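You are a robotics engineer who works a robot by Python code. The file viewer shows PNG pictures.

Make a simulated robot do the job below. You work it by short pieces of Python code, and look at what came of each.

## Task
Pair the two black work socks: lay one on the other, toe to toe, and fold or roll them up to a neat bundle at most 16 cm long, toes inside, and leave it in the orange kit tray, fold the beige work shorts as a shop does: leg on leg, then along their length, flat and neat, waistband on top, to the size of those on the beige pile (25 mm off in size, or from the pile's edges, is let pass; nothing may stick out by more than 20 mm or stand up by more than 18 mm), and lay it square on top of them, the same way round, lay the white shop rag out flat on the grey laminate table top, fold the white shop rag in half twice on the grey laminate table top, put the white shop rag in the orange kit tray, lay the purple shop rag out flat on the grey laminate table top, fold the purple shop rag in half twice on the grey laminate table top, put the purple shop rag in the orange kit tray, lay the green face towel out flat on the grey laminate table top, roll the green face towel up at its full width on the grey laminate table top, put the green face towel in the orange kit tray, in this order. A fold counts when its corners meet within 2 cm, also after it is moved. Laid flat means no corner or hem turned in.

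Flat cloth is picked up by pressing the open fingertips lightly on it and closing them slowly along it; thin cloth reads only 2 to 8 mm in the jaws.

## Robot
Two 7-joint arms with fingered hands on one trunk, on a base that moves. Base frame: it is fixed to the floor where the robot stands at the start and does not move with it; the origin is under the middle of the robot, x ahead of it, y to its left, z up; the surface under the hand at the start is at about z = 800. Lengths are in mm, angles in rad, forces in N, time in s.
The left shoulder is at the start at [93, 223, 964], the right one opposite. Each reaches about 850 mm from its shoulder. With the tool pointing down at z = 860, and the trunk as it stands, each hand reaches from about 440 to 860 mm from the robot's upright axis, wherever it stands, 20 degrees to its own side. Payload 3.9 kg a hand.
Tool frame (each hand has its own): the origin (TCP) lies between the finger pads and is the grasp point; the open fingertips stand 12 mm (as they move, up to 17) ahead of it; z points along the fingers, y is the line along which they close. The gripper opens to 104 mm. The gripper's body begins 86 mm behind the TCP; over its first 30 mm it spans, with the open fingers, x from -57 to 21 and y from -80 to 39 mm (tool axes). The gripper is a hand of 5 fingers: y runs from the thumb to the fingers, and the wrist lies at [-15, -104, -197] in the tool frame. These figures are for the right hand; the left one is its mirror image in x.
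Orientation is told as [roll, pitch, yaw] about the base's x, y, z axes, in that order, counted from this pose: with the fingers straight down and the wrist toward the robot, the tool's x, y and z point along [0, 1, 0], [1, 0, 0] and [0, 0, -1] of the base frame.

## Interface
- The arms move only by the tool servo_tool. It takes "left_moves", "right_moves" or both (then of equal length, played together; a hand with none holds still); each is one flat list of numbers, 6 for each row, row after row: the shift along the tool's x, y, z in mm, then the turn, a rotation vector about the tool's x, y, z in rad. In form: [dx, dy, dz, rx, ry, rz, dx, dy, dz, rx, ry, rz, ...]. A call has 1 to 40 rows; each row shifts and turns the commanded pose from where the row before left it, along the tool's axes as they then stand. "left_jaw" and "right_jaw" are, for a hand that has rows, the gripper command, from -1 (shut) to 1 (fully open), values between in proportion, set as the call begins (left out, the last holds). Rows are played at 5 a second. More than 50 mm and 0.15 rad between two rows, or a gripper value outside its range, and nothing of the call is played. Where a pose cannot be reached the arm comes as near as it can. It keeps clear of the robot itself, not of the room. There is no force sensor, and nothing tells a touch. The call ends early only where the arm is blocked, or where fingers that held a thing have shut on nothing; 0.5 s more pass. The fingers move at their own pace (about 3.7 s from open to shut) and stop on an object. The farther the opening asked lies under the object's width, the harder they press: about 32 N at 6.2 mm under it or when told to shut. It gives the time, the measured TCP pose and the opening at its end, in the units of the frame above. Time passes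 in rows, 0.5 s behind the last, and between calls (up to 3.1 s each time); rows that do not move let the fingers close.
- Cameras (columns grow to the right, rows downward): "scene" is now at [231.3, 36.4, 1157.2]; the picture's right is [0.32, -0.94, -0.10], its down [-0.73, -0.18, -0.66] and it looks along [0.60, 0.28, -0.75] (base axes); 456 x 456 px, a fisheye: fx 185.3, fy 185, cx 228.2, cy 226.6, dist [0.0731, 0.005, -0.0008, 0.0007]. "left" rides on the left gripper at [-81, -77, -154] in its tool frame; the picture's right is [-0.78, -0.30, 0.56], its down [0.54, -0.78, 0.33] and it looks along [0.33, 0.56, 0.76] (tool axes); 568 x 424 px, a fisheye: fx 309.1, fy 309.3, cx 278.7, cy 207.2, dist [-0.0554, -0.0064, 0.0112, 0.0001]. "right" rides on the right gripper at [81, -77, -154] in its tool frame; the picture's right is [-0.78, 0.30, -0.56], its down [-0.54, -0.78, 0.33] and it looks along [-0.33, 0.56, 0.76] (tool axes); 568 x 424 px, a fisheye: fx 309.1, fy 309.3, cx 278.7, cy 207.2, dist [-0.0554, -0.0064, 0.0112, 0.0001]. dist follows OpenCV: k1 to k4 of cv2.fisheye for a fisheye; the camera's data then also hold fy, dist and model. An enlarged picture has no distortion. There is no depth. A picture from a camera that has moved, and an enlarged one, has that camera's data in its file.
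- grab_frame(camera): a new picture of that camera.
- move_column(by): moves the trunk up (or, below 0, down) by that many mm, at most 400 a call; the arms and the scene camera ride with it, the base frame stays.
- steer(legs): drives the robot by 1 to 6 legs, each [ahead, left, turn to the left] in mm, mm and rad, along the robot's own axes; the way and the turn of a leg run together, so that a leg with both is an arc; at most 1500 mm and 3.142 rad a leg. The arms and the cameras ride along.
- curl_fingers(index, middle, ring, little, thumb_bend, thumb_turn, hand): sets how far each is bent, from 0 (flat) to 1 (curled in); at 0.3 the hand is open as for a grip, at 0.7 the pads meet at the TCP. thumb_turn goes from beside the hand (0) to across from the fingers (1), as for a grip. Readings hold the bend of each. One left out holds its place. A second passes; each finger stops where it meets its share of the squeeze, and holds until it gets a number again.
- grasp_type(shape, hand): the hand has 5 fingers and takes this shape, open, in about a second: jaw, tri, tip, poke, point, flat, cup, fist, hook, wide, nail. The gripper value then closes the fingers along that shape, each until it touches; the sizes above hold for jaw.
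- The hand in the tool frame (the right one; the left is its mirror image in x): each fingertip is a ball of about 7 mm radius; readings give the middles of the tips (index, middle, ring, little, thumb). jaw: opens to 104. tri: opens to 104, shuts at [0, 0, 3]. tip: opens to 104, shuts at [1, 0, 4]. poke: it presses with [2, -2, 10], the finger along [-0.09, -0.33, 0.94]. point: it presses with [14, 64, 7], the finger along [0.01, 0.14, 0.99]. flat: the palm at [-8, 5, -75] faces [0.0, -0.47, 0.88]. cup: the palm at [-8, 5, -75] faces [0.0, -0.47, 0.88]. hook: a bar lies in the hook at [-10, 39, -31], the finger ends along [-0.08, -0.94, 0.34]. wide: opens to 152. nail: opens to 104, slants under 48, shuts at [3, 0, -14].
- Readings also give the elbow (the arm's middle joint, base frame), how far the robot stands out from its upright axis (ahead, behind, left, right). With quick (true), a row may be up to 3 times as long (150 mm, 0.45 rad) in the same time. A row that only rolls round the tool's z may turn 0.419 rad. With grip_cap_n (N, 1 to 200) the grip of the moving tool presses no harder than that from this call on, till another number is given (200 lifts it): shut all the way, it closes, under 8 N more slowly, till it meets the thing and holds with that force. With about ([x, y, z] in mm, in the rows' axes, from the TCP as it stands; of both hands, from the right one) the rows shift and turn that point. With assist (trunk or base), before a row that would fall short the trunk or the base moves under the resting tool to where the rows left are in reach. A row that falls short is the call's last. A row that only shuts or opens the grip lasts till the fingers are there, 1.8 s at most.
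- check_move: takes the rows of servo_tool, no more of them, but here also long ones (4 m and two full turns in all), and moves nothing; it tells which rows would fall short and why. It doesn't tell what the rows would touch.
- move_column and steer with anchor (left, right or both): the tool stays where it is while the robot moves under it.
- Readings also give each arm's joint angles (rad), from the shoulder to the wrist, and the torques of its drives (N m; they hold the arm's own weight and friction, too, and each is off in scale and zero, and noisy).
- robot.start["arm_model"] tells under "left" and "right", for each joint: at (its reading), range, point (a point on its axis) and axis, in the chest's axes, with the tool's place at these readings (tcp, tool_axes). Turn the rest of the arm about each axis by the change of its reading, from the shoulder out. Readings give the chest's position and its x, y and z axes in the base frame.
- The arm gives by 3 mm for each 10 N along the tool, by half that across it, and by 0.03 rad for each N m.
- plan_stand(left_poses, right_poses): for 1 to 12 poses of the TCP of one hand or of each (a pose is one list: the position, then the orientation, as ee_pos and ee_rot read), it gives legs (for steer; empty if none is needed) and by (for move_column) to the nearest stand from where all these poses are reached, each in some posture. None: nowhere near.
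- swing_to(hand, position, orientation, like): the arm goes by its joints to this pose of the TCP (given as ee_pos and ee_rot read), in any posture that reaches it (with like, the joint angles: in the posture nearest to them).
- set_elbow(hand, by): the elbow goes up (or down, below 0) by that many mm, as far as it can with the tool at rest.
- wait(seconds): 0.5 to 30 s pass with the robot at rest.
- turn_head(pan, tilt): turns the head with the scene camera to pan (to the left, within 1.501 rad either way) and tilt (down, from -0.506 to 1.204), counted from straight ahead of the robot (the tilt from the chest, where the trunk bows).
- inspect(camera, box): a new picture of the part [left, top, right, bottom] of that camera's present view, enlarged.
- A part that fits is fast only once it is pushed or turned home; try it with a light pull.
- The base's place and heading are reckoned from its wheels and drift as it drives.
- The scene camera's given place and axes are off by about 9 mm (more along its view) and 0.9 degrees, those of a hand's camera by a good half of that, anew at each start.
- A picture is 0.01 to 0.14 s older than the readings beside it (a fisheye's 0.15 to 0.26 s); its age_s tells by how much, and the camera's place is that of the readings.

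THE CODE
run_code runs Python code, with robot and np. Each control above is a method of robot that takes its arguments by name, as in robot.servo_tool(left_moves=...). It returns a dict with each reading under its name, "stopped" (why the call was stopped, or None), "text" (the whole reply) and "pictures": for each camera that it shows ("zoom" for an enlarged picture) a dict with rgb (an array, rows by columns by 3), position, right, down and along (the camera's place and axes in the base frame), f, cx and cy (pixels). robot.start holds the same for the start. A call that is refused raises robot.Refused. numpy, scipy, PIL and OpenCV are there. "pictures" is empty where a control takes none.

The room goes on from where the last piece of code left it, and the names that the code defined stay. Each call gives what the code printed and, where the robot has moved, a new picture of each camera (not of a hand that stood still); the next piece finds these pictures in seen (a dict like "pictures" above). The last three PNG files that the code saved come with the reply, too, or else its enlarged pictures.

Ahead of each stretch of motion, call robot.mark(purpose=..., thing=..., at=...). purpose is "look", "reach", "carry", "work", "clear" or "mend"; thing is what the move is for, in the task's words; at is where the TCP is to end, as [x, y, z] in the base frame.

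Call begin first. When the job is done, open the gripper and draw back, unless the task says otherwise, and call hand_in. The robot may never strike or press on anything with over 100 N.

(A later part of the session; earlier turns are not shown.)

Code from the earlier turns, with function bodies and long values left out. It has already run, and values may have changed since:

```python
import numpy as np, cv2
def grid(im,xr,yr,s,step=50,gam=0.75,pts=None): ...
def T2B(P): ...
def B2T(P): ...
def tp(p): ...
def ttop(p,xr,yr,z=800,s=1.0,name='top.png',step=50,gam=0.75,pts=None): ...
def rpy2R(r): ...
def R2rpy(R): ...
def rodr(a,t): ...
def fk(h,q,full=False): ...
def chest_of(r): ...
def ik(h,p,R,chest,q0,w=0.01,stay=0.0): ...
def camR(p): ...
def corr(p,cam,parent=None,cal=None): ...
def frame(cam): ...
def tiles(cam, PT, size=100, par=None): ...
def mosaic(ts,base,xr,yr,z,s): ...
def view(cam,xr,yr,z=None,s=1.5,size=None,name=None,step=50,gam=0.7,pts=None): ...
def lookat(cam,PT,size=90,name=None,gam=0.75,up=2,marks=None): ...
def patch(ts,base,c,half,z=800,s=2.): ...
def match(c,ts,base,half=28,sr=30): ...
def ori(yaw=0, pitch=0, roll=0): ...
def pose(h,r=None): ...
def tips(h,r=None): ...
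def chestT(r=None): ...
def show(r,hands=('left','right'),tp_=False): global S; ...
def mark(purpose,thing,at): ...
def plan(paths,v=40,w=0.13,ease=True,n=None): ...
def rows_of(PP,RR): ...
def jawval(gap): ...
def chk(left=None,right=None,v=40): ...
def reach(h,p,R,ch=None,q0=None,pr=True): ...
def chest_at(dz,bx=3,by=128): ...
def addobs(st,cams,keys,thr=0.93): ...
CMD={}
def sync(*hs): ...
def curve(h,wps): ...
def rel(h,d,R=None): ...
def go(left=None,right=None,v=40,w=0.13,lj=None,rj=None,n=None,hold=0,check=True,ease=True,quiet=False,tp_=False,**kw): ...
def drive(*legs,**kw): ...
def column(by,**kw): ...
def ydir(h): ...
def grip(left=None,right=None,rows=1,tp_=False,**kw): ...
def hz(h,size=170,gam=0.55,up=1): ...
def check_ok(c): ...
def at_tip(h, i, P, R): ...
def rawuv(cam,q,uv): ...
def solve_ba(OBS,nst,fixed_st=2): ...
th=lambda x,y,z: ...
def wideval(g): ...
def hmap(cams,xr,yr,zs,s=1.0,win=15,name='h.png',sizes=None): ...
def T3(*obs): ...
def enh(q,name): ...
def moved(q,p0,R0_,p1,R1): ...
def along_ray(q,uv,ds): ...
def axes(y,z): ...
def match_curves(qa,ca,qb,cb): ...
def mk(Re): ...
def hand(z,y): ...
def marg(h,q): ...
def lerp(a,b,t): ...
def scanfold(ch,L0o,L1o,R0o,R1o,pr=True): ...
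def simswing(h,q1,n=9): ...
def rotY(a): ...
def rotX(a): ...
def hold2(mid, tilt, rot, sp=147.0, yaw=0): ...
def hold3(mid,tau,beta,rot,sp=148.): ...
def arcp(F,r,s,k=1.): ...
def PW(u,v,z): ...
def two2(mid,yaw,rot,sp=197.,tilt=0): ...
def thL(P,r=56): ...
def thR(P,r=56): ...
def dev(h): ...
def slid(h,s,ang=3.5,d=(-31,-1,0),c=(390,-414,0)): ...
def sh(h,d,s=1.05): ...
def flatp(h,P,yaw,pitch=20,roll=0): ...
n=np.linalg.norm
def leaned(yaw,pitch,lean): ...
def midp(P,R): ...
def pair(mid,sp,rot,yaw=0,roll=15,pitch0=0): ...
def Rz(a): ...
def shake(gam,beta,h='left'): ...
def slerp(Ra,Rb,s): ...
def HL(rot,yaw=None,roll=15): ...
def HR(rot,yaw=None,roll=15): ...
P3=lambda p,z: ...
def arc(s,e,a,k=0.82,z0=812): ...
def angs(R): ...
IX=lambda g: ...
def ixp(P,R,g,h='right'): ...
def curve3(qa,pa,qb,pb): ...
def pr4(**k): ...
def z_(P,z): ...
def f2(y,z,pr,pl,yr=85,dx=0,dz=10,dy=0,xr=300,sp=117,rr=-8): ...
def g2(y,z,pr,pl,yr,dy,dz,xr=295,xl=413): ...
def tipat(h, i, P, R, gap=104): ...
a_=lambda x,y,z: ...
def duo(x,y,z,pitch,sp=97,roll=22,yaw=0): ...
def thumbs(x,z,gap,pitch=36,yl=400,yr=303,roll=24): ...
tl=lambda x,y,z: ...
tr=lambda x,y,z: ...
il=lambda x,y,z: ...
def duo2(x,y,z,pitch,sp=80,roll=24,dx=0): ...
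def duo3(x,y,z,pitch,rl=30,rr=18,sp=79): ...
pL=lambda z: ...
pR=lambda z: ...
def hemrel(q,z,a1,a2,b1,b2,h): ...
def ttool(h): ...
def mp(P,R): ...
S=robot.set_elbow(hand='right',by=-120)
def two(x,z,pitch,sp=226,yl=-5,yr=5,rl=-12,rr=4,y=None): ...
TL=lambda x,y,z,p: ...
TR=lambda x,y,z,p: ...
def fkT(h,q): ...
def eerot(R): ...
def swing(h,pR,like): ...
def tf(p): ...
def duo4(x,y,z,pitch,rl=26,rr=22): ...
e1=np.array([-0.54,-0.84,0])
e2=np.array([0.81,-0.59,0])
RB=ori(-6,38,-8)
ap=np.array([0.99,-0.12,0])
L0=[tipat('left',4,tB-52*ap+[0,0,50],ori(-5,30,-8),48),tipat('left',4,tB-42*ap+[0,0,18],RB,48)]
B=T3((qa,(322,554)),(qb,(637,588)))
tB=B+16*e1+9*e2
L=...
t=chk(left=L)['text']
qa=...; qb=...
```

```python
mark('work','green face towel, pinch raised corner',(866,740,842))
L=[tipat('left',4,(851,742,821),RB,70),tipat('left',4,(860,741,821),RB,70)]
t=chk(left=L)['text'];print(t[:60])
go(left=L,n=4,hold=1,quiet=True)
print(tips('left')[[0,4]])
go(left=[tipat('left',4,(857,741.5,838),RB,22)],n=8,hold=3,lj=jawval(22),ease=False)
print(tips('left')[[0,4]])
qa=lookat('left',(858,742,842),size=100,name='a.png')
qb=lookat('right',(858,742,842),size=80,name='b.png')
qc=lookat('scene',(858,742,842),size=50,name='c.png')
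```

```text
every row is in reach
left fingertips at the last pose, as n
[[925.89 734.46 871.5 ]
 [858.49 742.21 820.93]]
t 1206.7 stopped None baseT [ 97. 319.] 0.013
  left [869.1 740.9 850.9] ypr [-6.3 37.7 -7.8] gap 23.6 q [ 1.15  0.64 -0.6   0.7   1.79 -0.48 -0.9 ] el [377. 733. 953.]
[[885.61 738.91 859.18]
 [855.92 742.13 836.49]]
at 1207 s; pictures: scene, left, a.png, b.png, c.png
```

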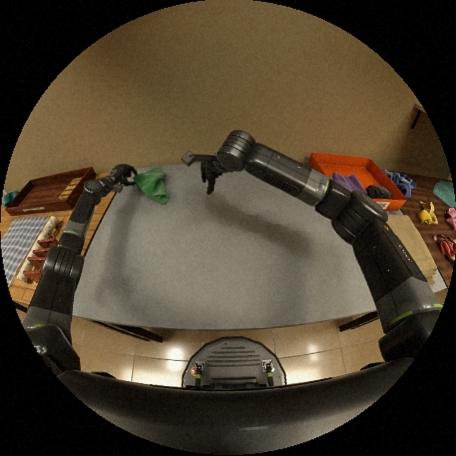

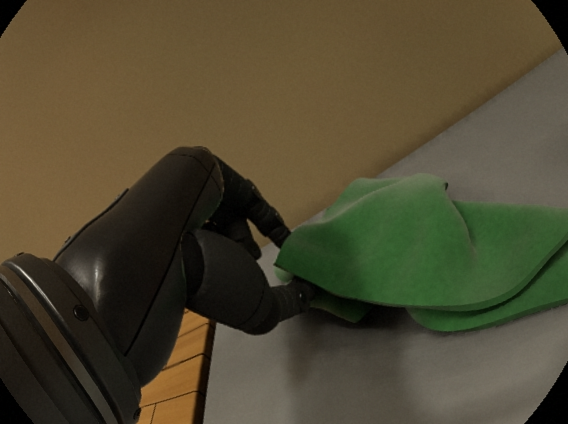

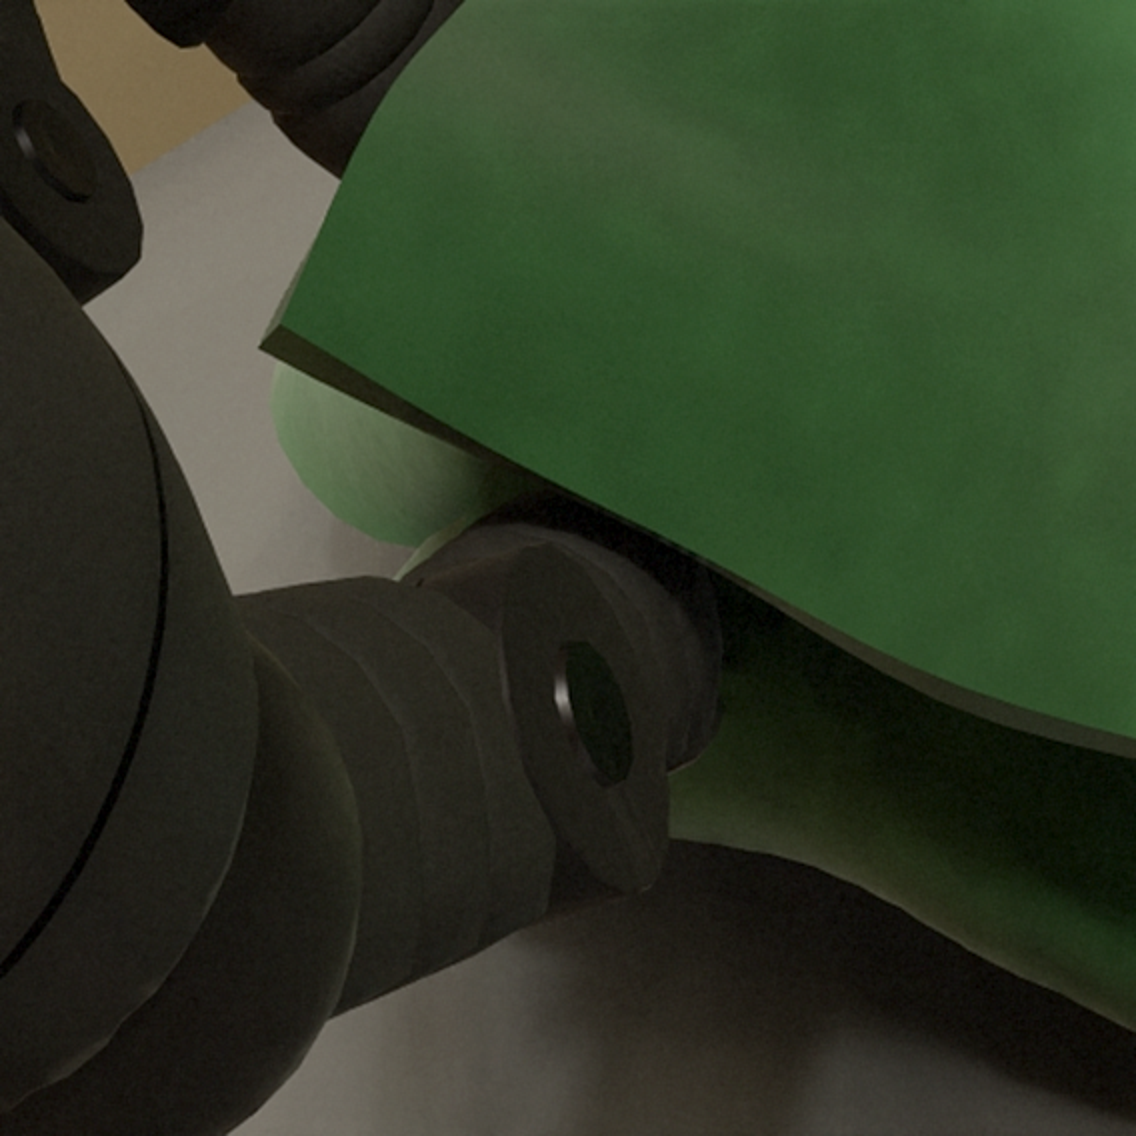

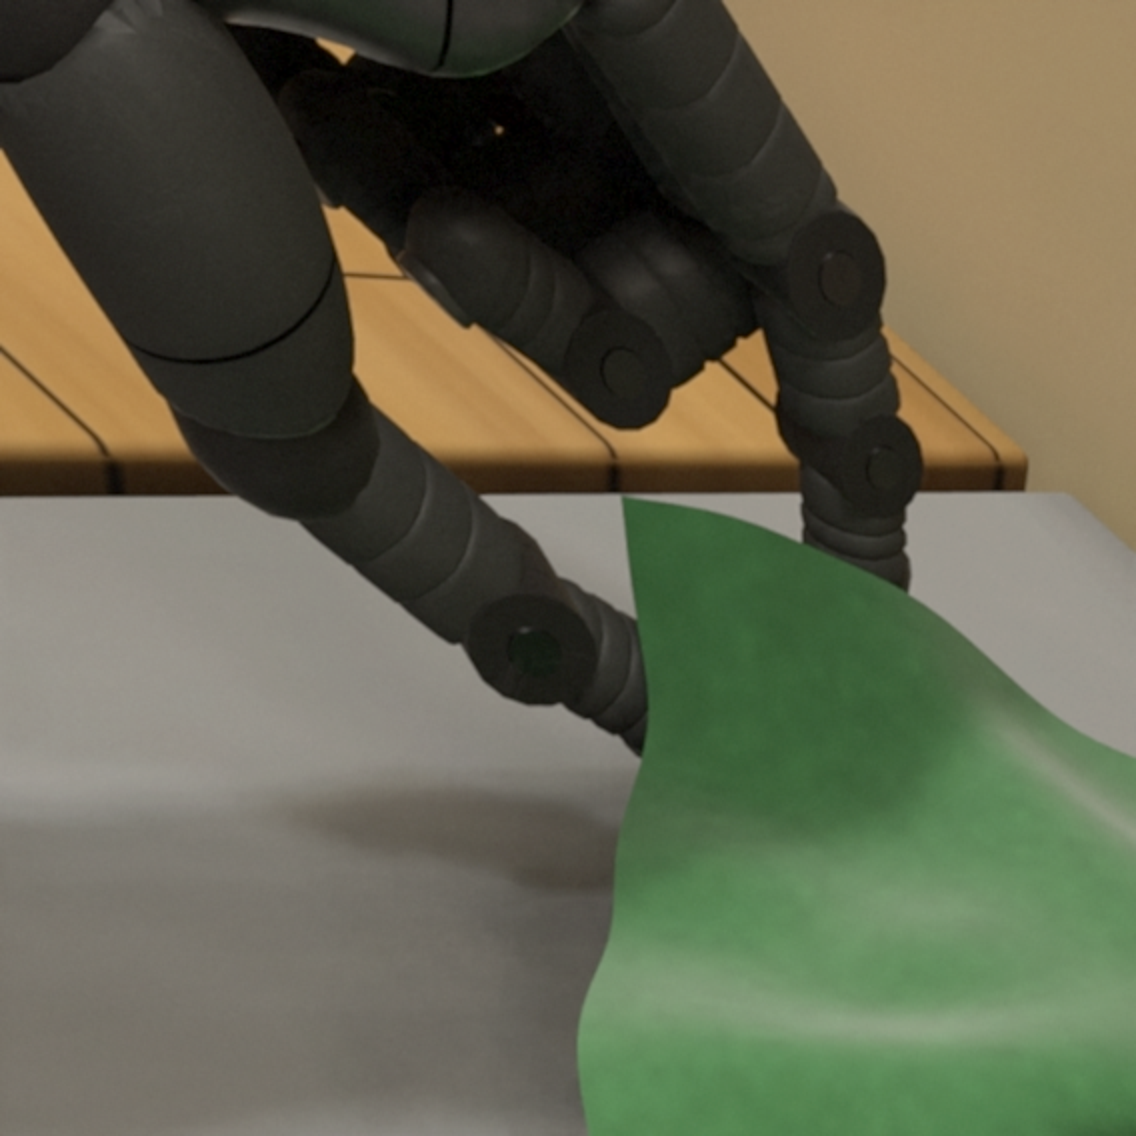

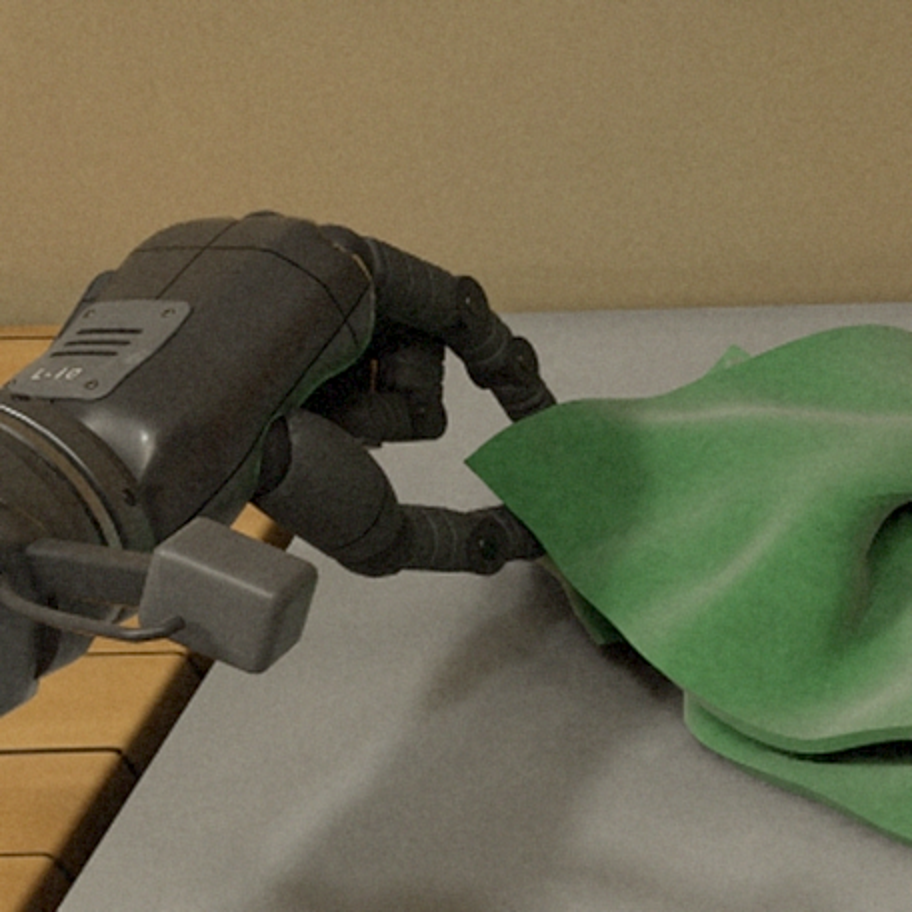

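```python
B=T3((qa,(281,325)),(qb,(623,497)))
curve3(qa,[(340,180),(400,75),(463,2)],qb,[(623,497),(720,512),(805,545),(910,595),(990,660),(1070,728)])
curve3(qa,[(430,415),(580,497),(720,565),(900,660),(1100,730)],qb,[(623,497),(635,590),(648,700),(643,760),(622,830),(610,940),(580,1030)])
print(tips('left').round(1))
```

```text
[852.6 745.6 864.1] [0.8 0.8]
(340, 180) [882.6 745.3 856.5] 0.06
(400, 75) [875.9 737.3 863.3] 1.61
(463, 2) [870.6 731.  867.4] 1.71
(430, 415) [851.1 741.8 856.9] 0.15
(580, 497) [849.4 737.5 849.3] 0.12
(720, 565) [847.7 733.2 842.7] 0.13
(900, 660) [842.3 727.5 836.3] 0.06
(1100, 730) [834.1 720.2 833.2] 0.04
[[885.6 738.9 859.2]
 [841.1 759.  884.8]
 [835.8 777.4 887.1]
 [833.8 789.3 891. ]
 [855.9 742.1 836.5]]
at 1207 s; pictures: none, as the robot has not moved
```

```python
RB2=ori(-8,50,-8)
mark('mend','green face towel, pinch raised corner',(855,738,845))
L1=[tipat('left',4,(855,743,836),ori(-6,41,-8),58)]
L2=[tipat('left',4,(846,743,824),ori(-7,46,-8),58),tipat('left',4,(832,740,815),RB2,58)]
t=chk(left=L1+L2+[tipat('left',4,(850,735,814),RB2,40)])['text'];print(t[:160])
if t.startswith('every'):
    go(left=L1,n=6,hold=1,lj=jawval(58),ease=False,quiet=True)
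    go(left=L2,n=6,hold=3)
    print(tips('left')[[0,4]])
    qa=lookat('left',(852,742,835),size=110,name='a.png')
    qb=lookat('right',(852,742,835),size=90,name='b.png')
    qc=lookat('scene',(800,760,830),size=110,name='c.png')
```

```text
every row is in reach
left fingertips at the last pose, as now bent (base frame): [[576.0, 988.0, 848.0], [523.0, 993.0, 864.0], [512.0, 1008.0, 864.0], [505.0,
t 1210.3 stopped None baseT [ 97. 319.] 0.013
  left [852.7 738.  845.3] ypr [-8.1 50.  -7.8] gap 56.0 q [ 0.94  0.58 -0.26  0.78  2.03 -0.51 -1.37] el [353. 721. 904.]
[[878.39 734.04 869.73]
 [831.64 740.54 815.35]]
at 1210 s; pictures: scene, left, a.png, b.png, c.png
```

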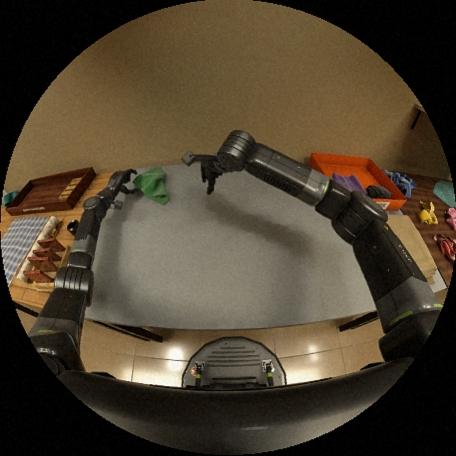

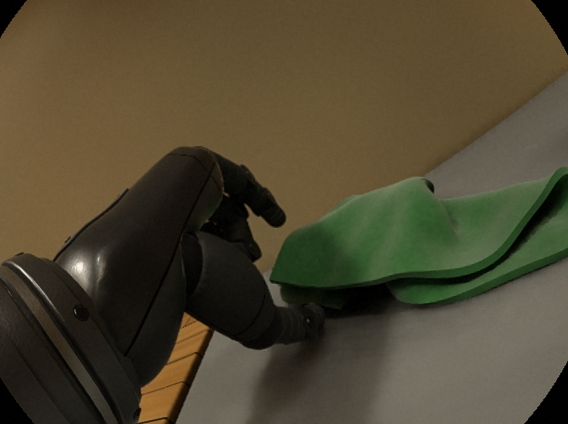

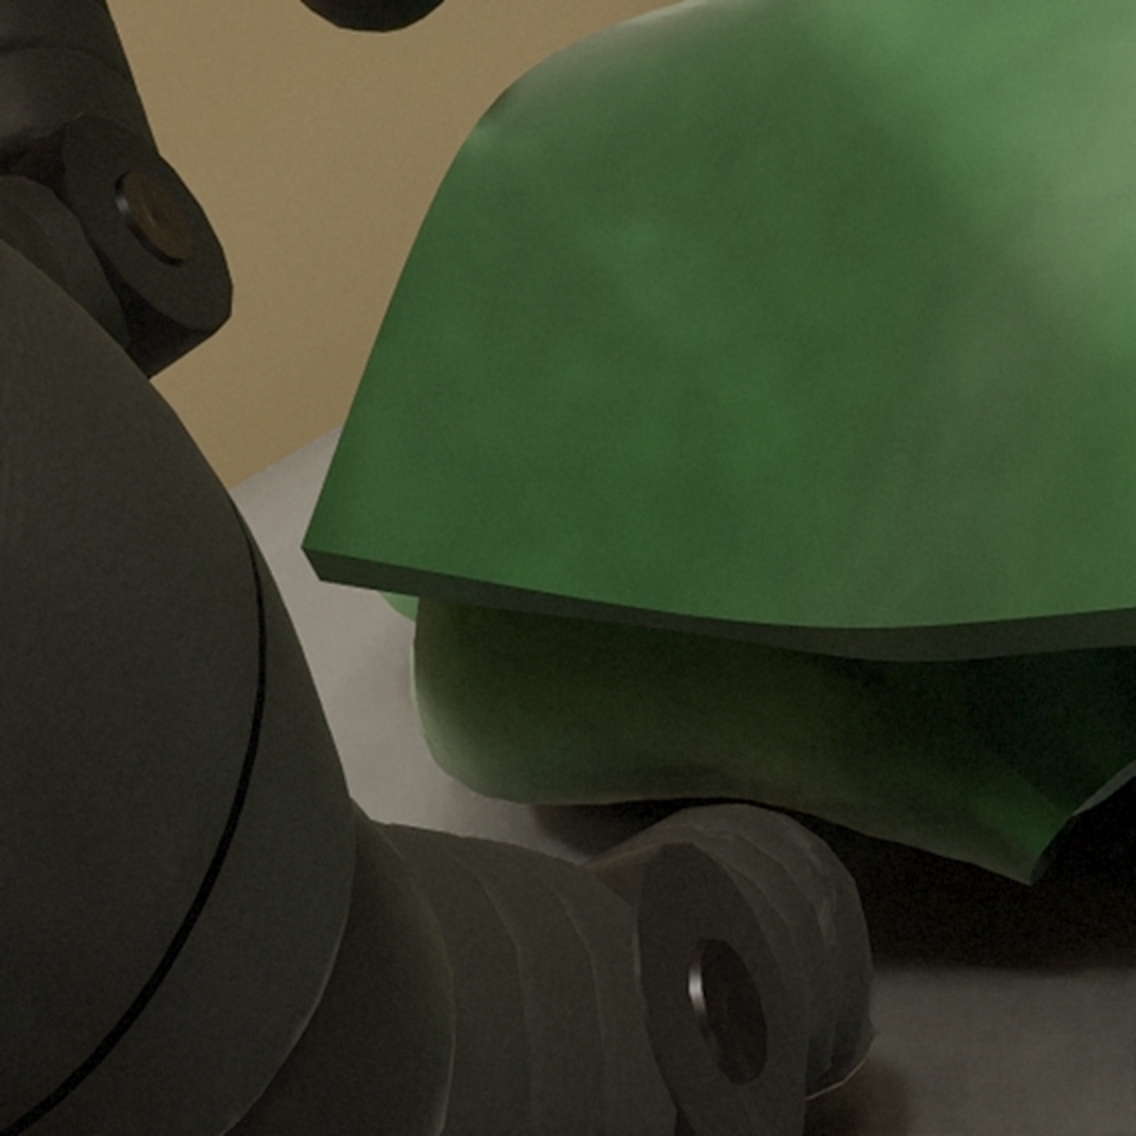

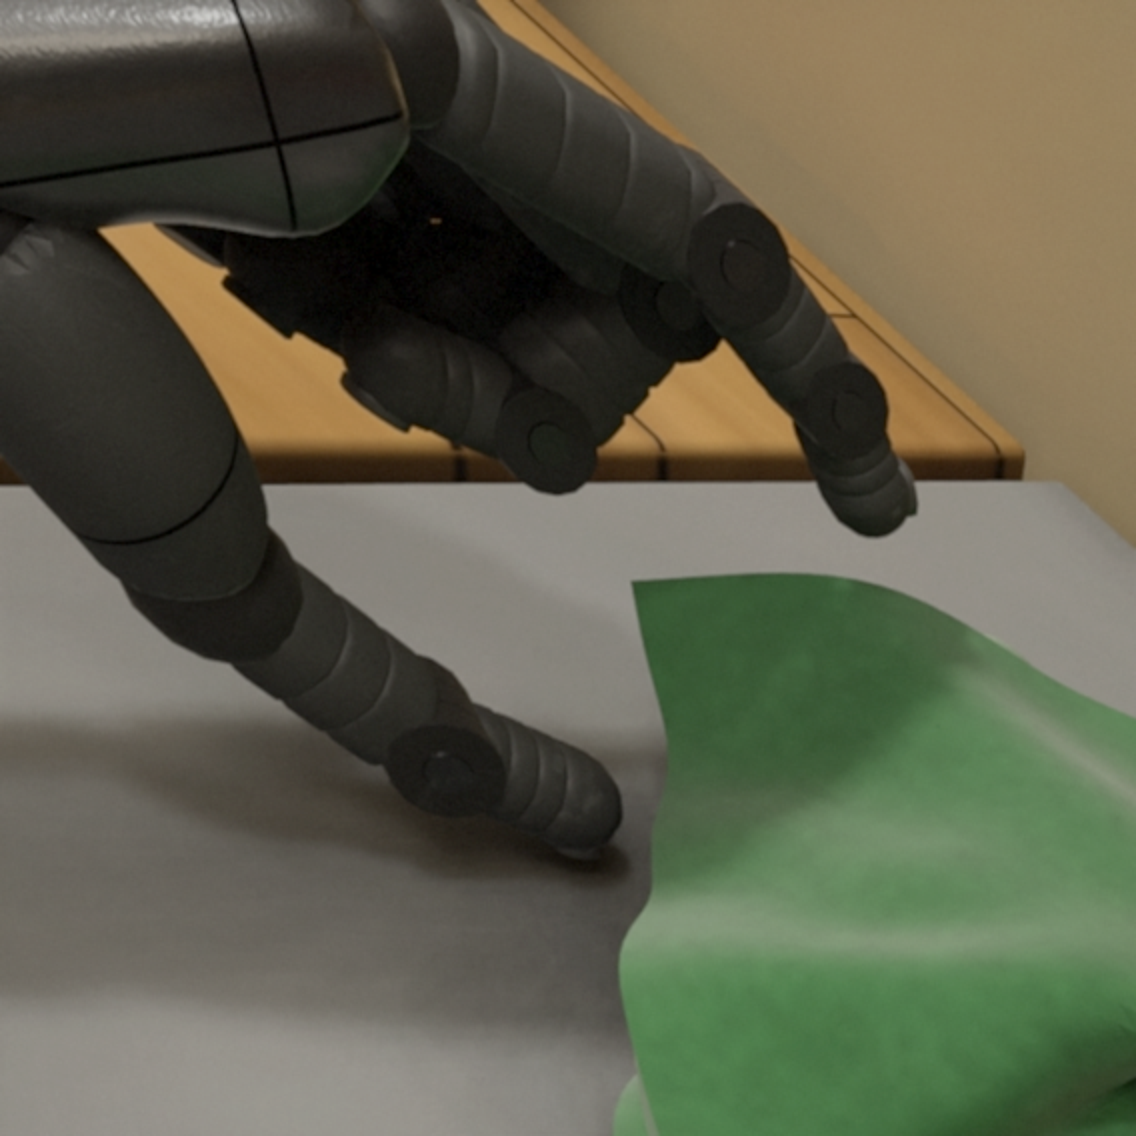

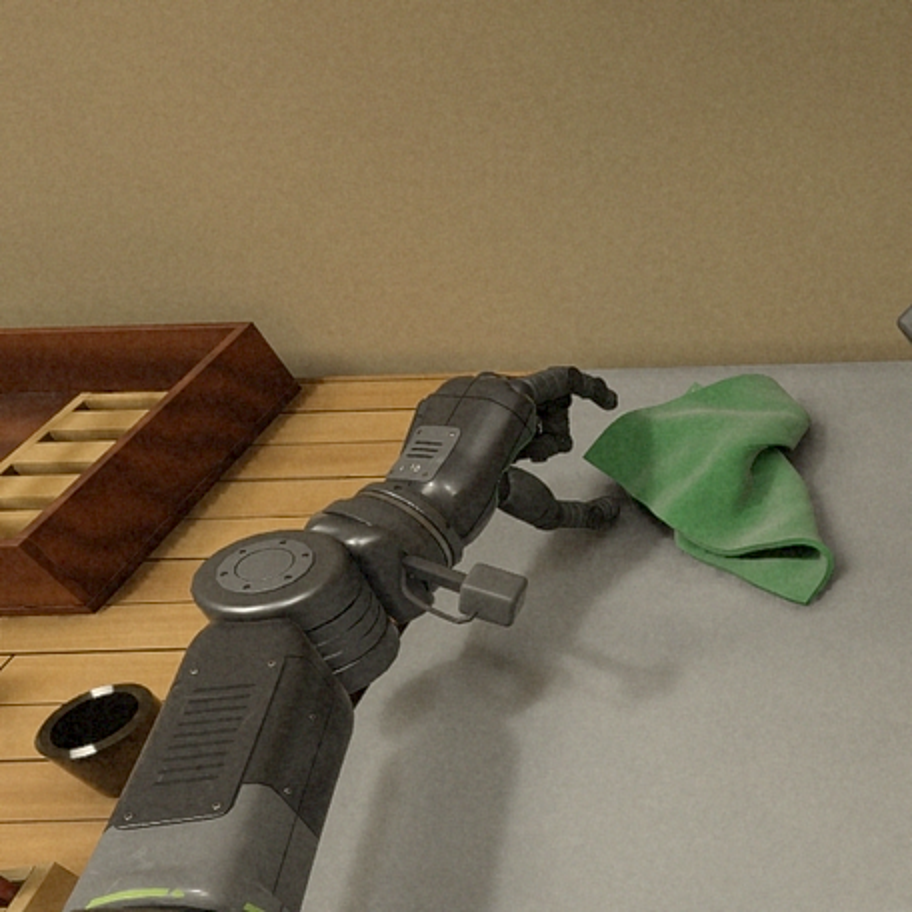

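```python
B=T3((qa,(302,546)),(qb,(631,582)))
curve3(qa,[(380,335),(440,185),(510,90)],qb,[(631,582),(700,577),(780,573),(860,580),(930,607),(1000,645)])
curve3(qa,[(450,577),(620,607),(850,627)],qb,[(631,582),(648,660),(665,735),(665,780),(653,840),(650,900),(622,950)])
mark('work','green face towel, pinch raised corner',(860,733,832))
go(left=[tipat('left',4,(853,736,814),RB2,56)],n=5,hold=1,quiet=True)
go(left=[tipat('left',4,(853,736,819),RB2,20)],n=6,hold=3,lj=jawval(20),ease=False)
print(tips('left')[[0,4]])
qa=lookat('left',(856,738,832),size=100,name='a.png')
qb=lookat('right',(856,738,832),size=80,name='b.png')
qc=lookat('scene',(856,738,832),size=50,name='c.png')
```

```text
[853.6 756.2 841.8] [0.9 0.9]
(380, 335) [887.7 751.5 843.8] 0.01
(440, 185) [885.5 741.3 851.8] 1.67
(510, 90) [878.  732.4 856.8] 0.82
(450, 577) [850.4 748.8 837.1] 0.17
(620, 607) [846.7 740.  831.3] 0.07
(850, 627) [839.  727.6 826.2] 0.08
t 1214.2 stopped None baseT [ 97. 319.] 0.013
  left [861.4 735.5 834. ] ypr [-8.  50.  -7.8] gap 11.1 q [ 0.98  0.53 -0.21  0.68  2.04 -0.55 -1.47] el [366. 707. 907.]
[[869.03 733.25 838.76]
 [855.37 736.25 824.1 ]]
at 1214 s; pictures: scene, left, a.png, b.png, c.png
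```

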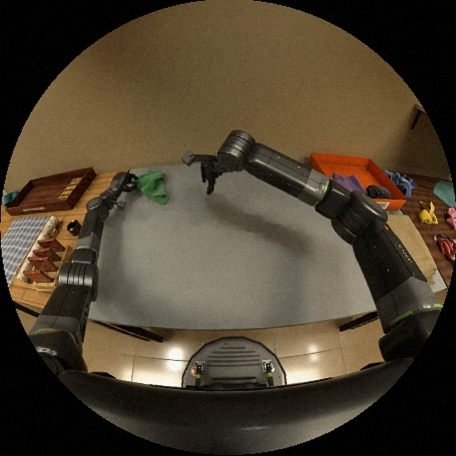

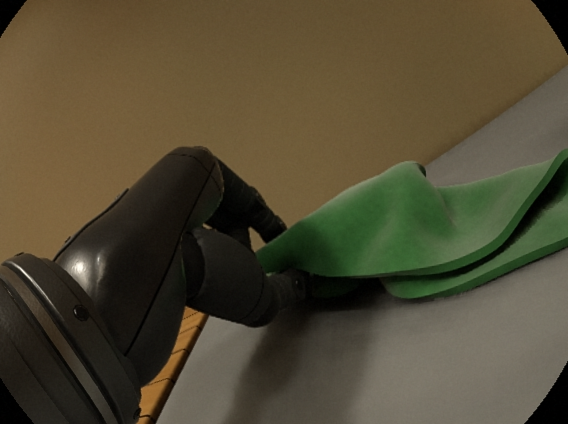

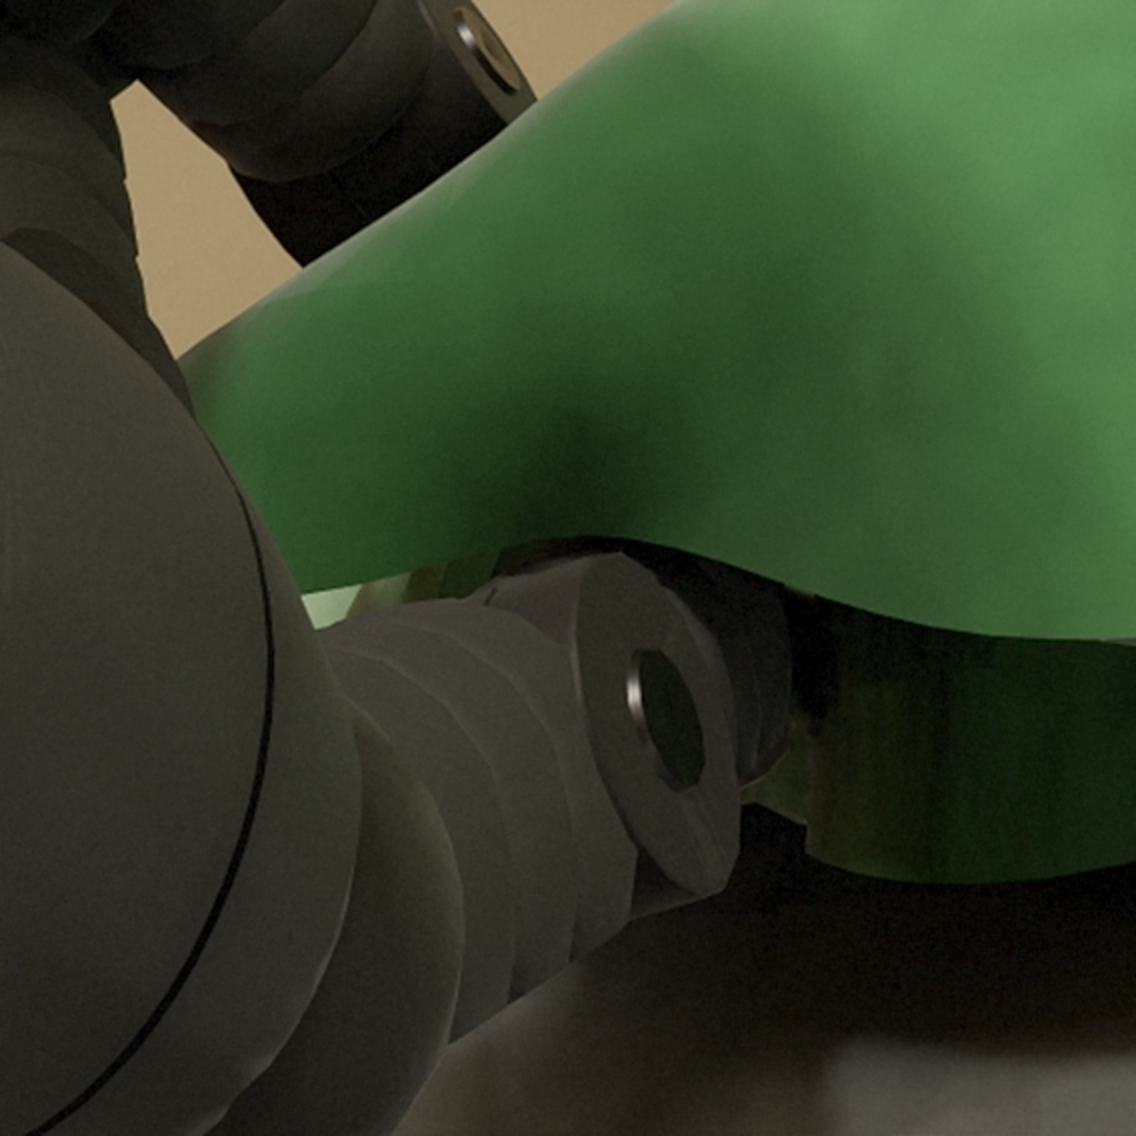

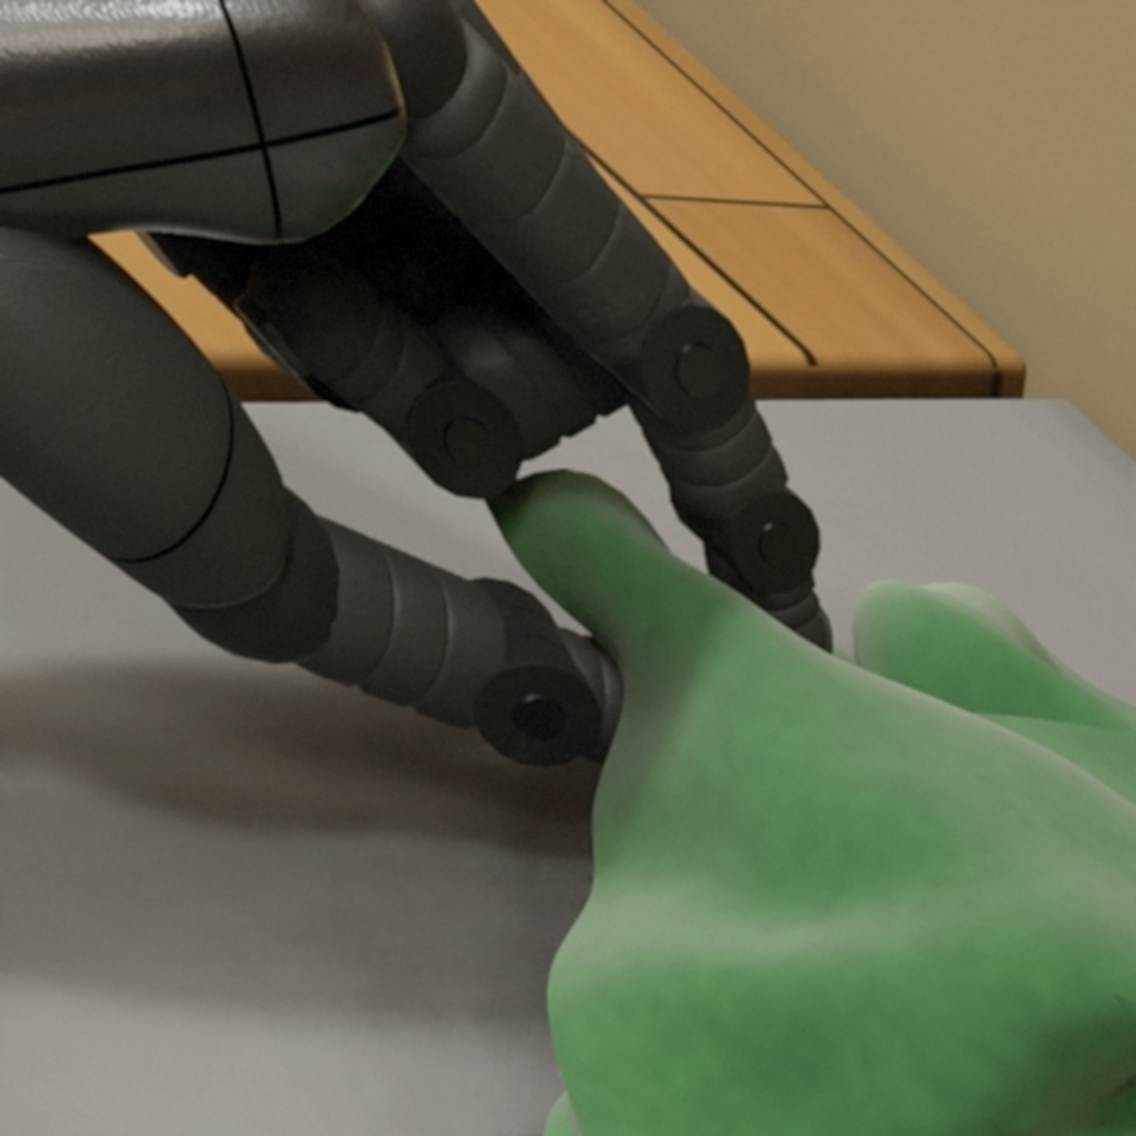

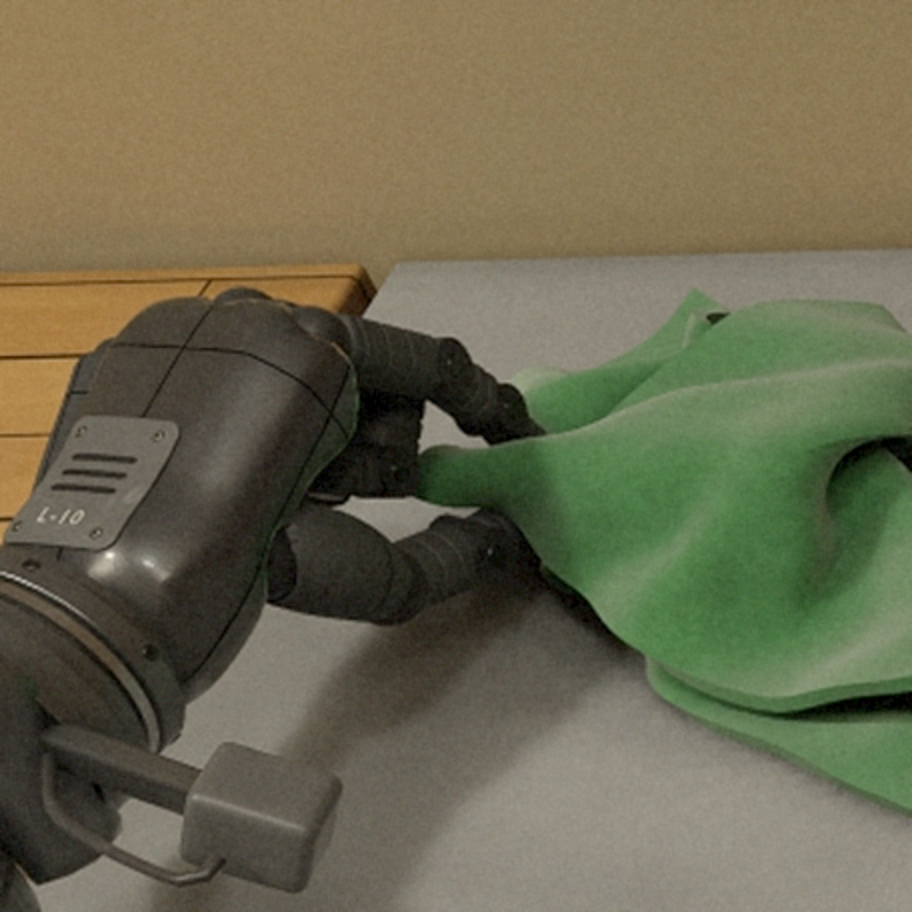

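```python
p,R=CMD['left']
go(left=[(p+[0,0,1],R)],n=1,hold=4,lj=-1,grip_cap_n=14,quiet=True)
print(tips('left')[[0,4]],n(tips('left')[0]-tips('left')[4]),S['left_finger_gap'])
mark('carry','green face towel',(835,715,900))
go(left=[(p+[-4,-3,25],ori(-8,46,-8)),(p+[-22,-18,70],ori(-8,36,-10))],n=7,hold=3,lj=-1)
print(tips('left')[[0,4]],n(tips('left')[0]-tips('left')[4]))
c=tips('left')[[0,4]].mean(0)
qa=lookat('left',c,size=130,name='a.png')
qb=lookat('right',c+[0,0,-20],size=140,name='b.png')
qc=lookat('scene',c+[0,-30,-30],size=100,name='c.png')
```

```text
[[867.59 731.55 838.15]
 [859.62 743.67 829.89]] 16.69580785706396 5.9
t 1217.9 stopped None baseT [ 97. 319.] 0.013
  left [839.4 718.  904.6] ypr [ -7.9  35.9 -10. ] gap 3.6 q [ 1.17  0.82 -0.77  1.01  1.65 -0.49 -0.47] el [347. 775. 974.]
[[844.7  713.4  906.19]
 [836.86 726.14 899.04]] 16.577394246382646
at 1218 s; pictures: scene, left, a.png, b.png, c.png
```

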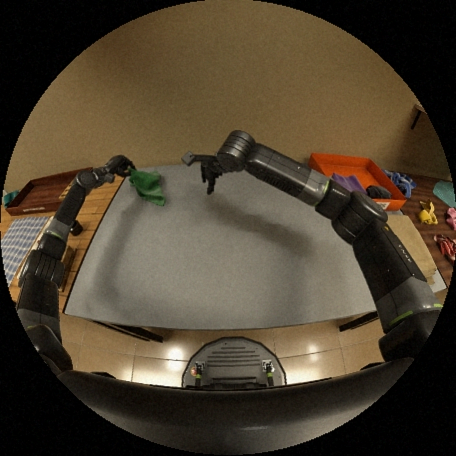

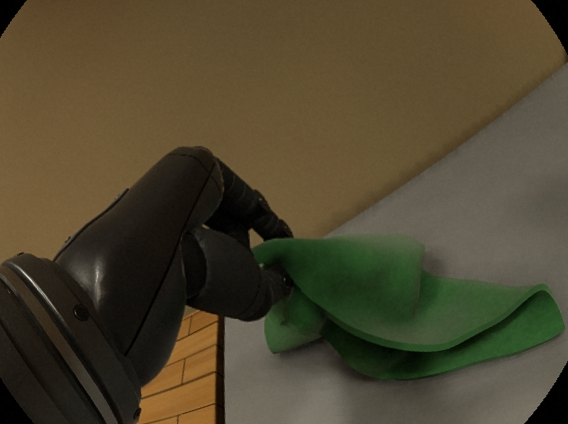

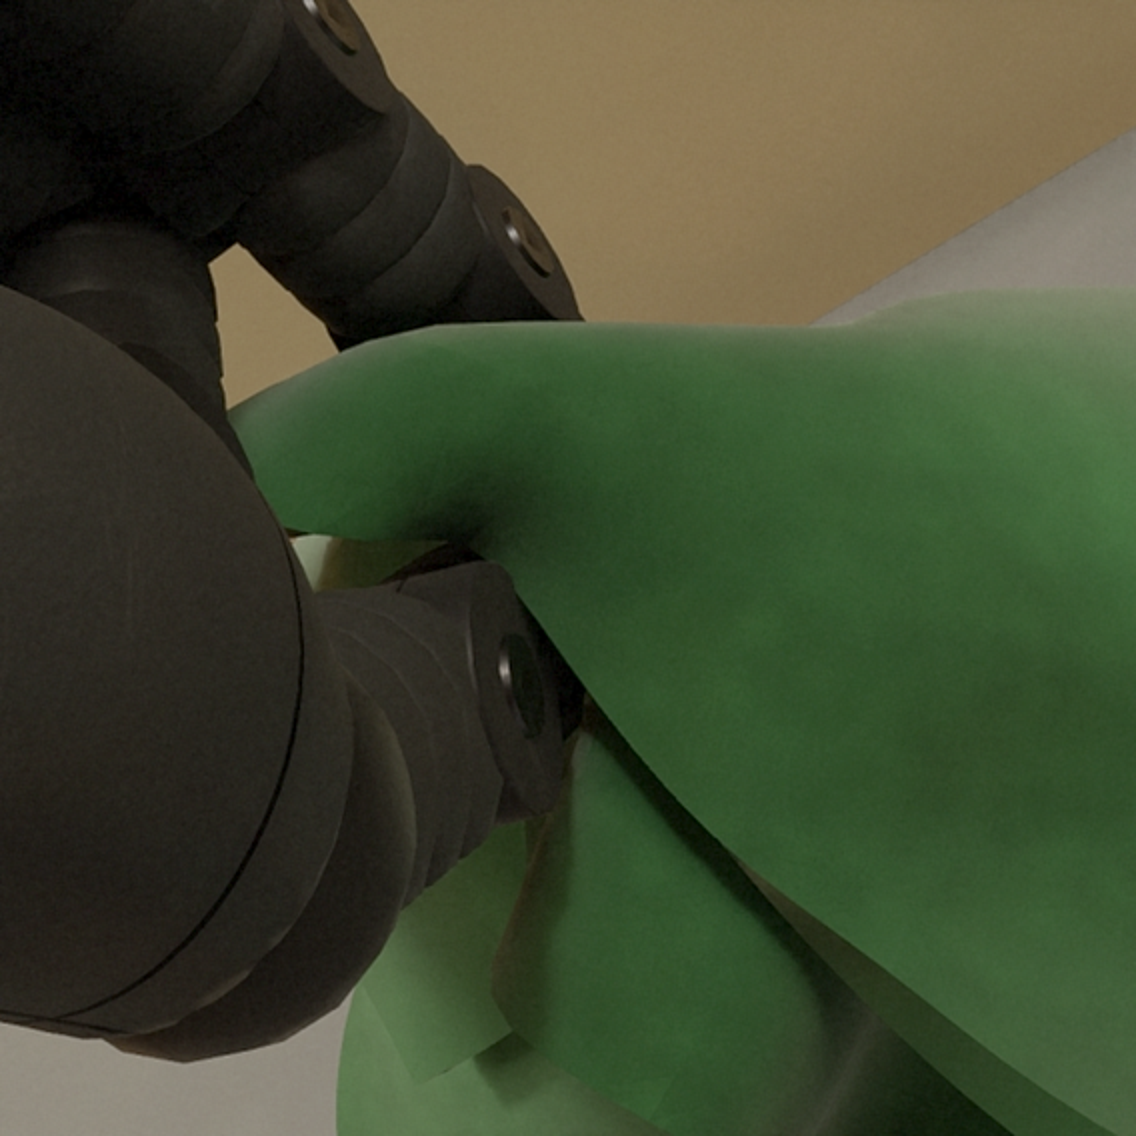

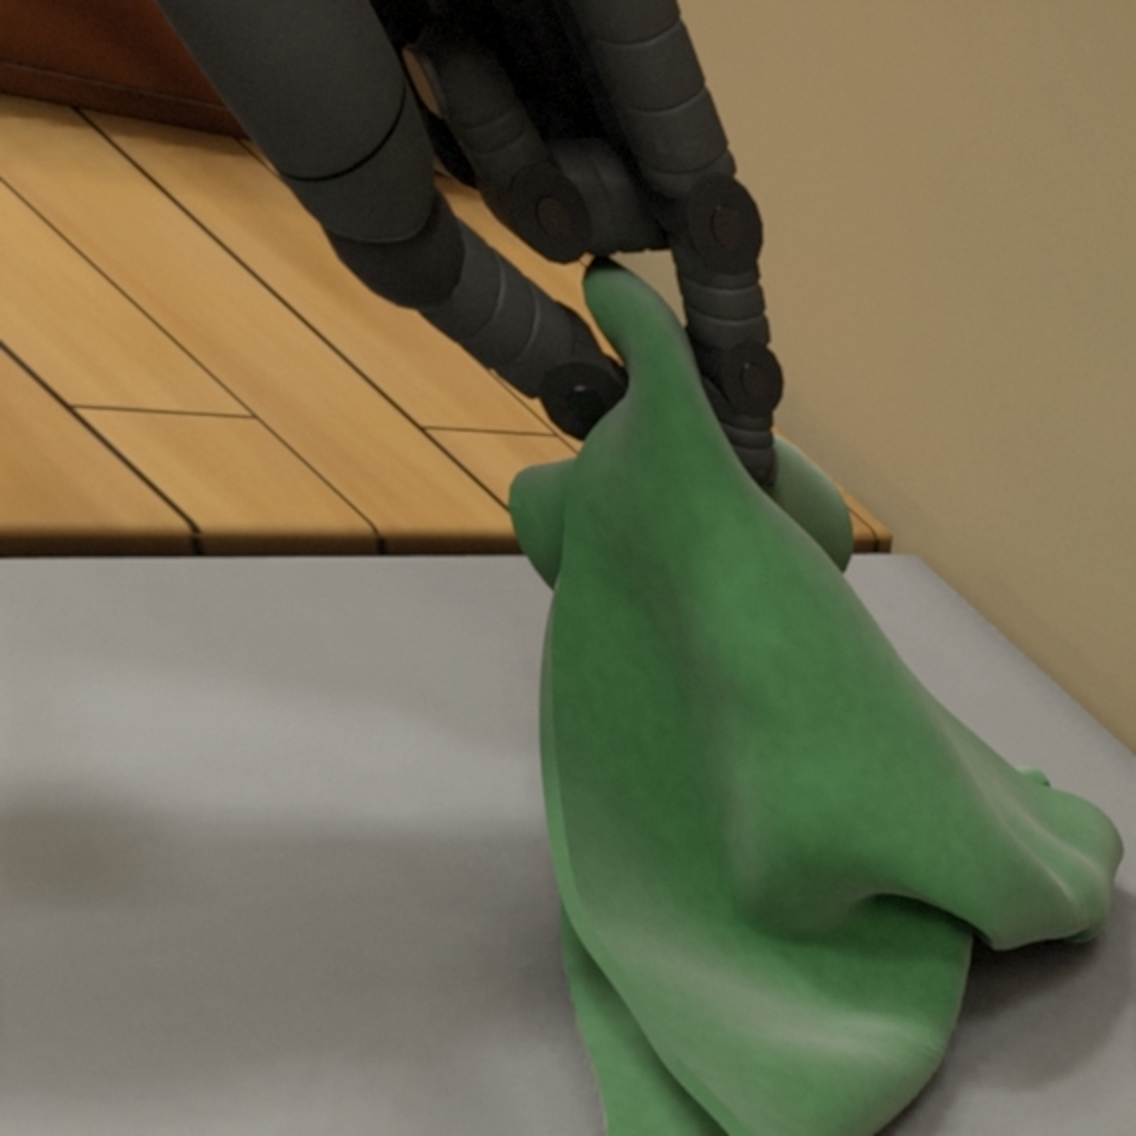

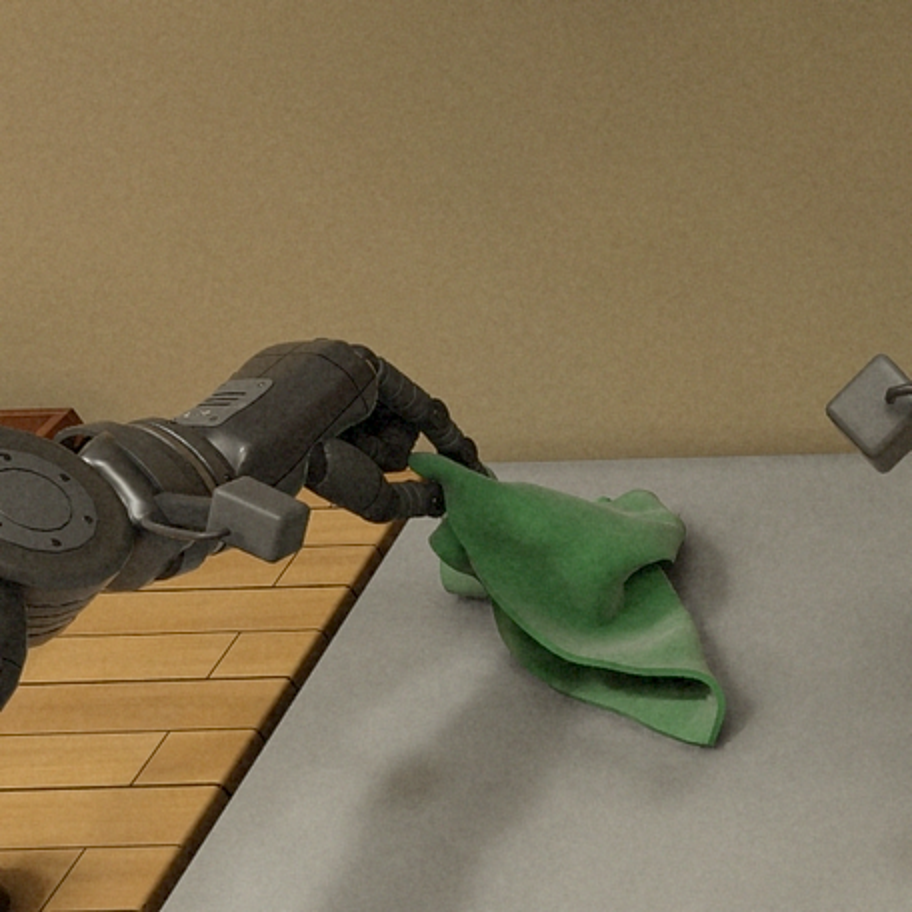

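```python
L=[mp((800,660,970),ori(-8,26,-12)),mp((760,560,1060),ori(-8,16,-16)),mp((730,450,1130),ori(-8,8,-20))]
Rr_=[mp((705,360,920),ori(20,5,22)),mp((700,300,930),ori(20,0,38)),mp((700,270,930),ori(20,-4,52))]
t=chk(left=L,right=Rr_)['text'];print(t[:160])
if t.startswith('every'):
    mark('carry','green face towel',(515,410,1130))
    go(left=L,right=Rr_,n=14,hold=1,rj=jawval(30),lj=-1)
    drive([-214,-38,0]); sync()
    c=tips('left')[[0,4]].mean(0);print(c)
    qa=lookat('left',c+[0,0,-130],size=230,name='a.png')
    qb=lookat('right',c+[0,0,-160],size=230,name='b.png')
    qc=lookat('scene',c+[0,0,-150],size=210,name='c.png')
```

```text
every row is in reach
left fingertips at the last pose, as now bent (base frame): [[538.0, 671.0, 1132.0], [516.0, 698.0, 1184.0], [509.0, 717.0, 1185.0], [507.
t 1222.3 stopped None baseT [ 97. 319.] 0.013
  left [ 729.5  451.  1133.3] ypr [ -8.    8.4 -20. ] gap 3.4 q [ 1.81  0.57 -1.01  1.35  1.32 -1.36  0.69] el [ 421.  710. 1122.]
  right [701.1 267.  932.4] ypr [20. -4. 52.] gap 28.6 q [ 1.23  0.56 -0.84  1.35  1.65 -1.07  0.51] el [410. -61. 963.]
t 1224.8 stopped None baseT [-122.  279.] 0.015
  left [ 511.7  408.4 1132.1] ypr [ -8.    8.  -20.1] gap 3.4 q [ 1.81  0.57 -1.01  1.35  1.32 -1.36  0.69] el [ 203.  667. 1122.]
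  right [483.7 224.4 932. ] ypr [20.  -4.1 52. ] gap 28.6 q [ 1.23  0.56 -0.84  1.35  1.65 -1.07  0.51] el [ 192. -103.  963.]
[ 511.34  410.21 1129.59]
at 1227 s; pictures: scene, right, left, a.png, b.png, c.png
```

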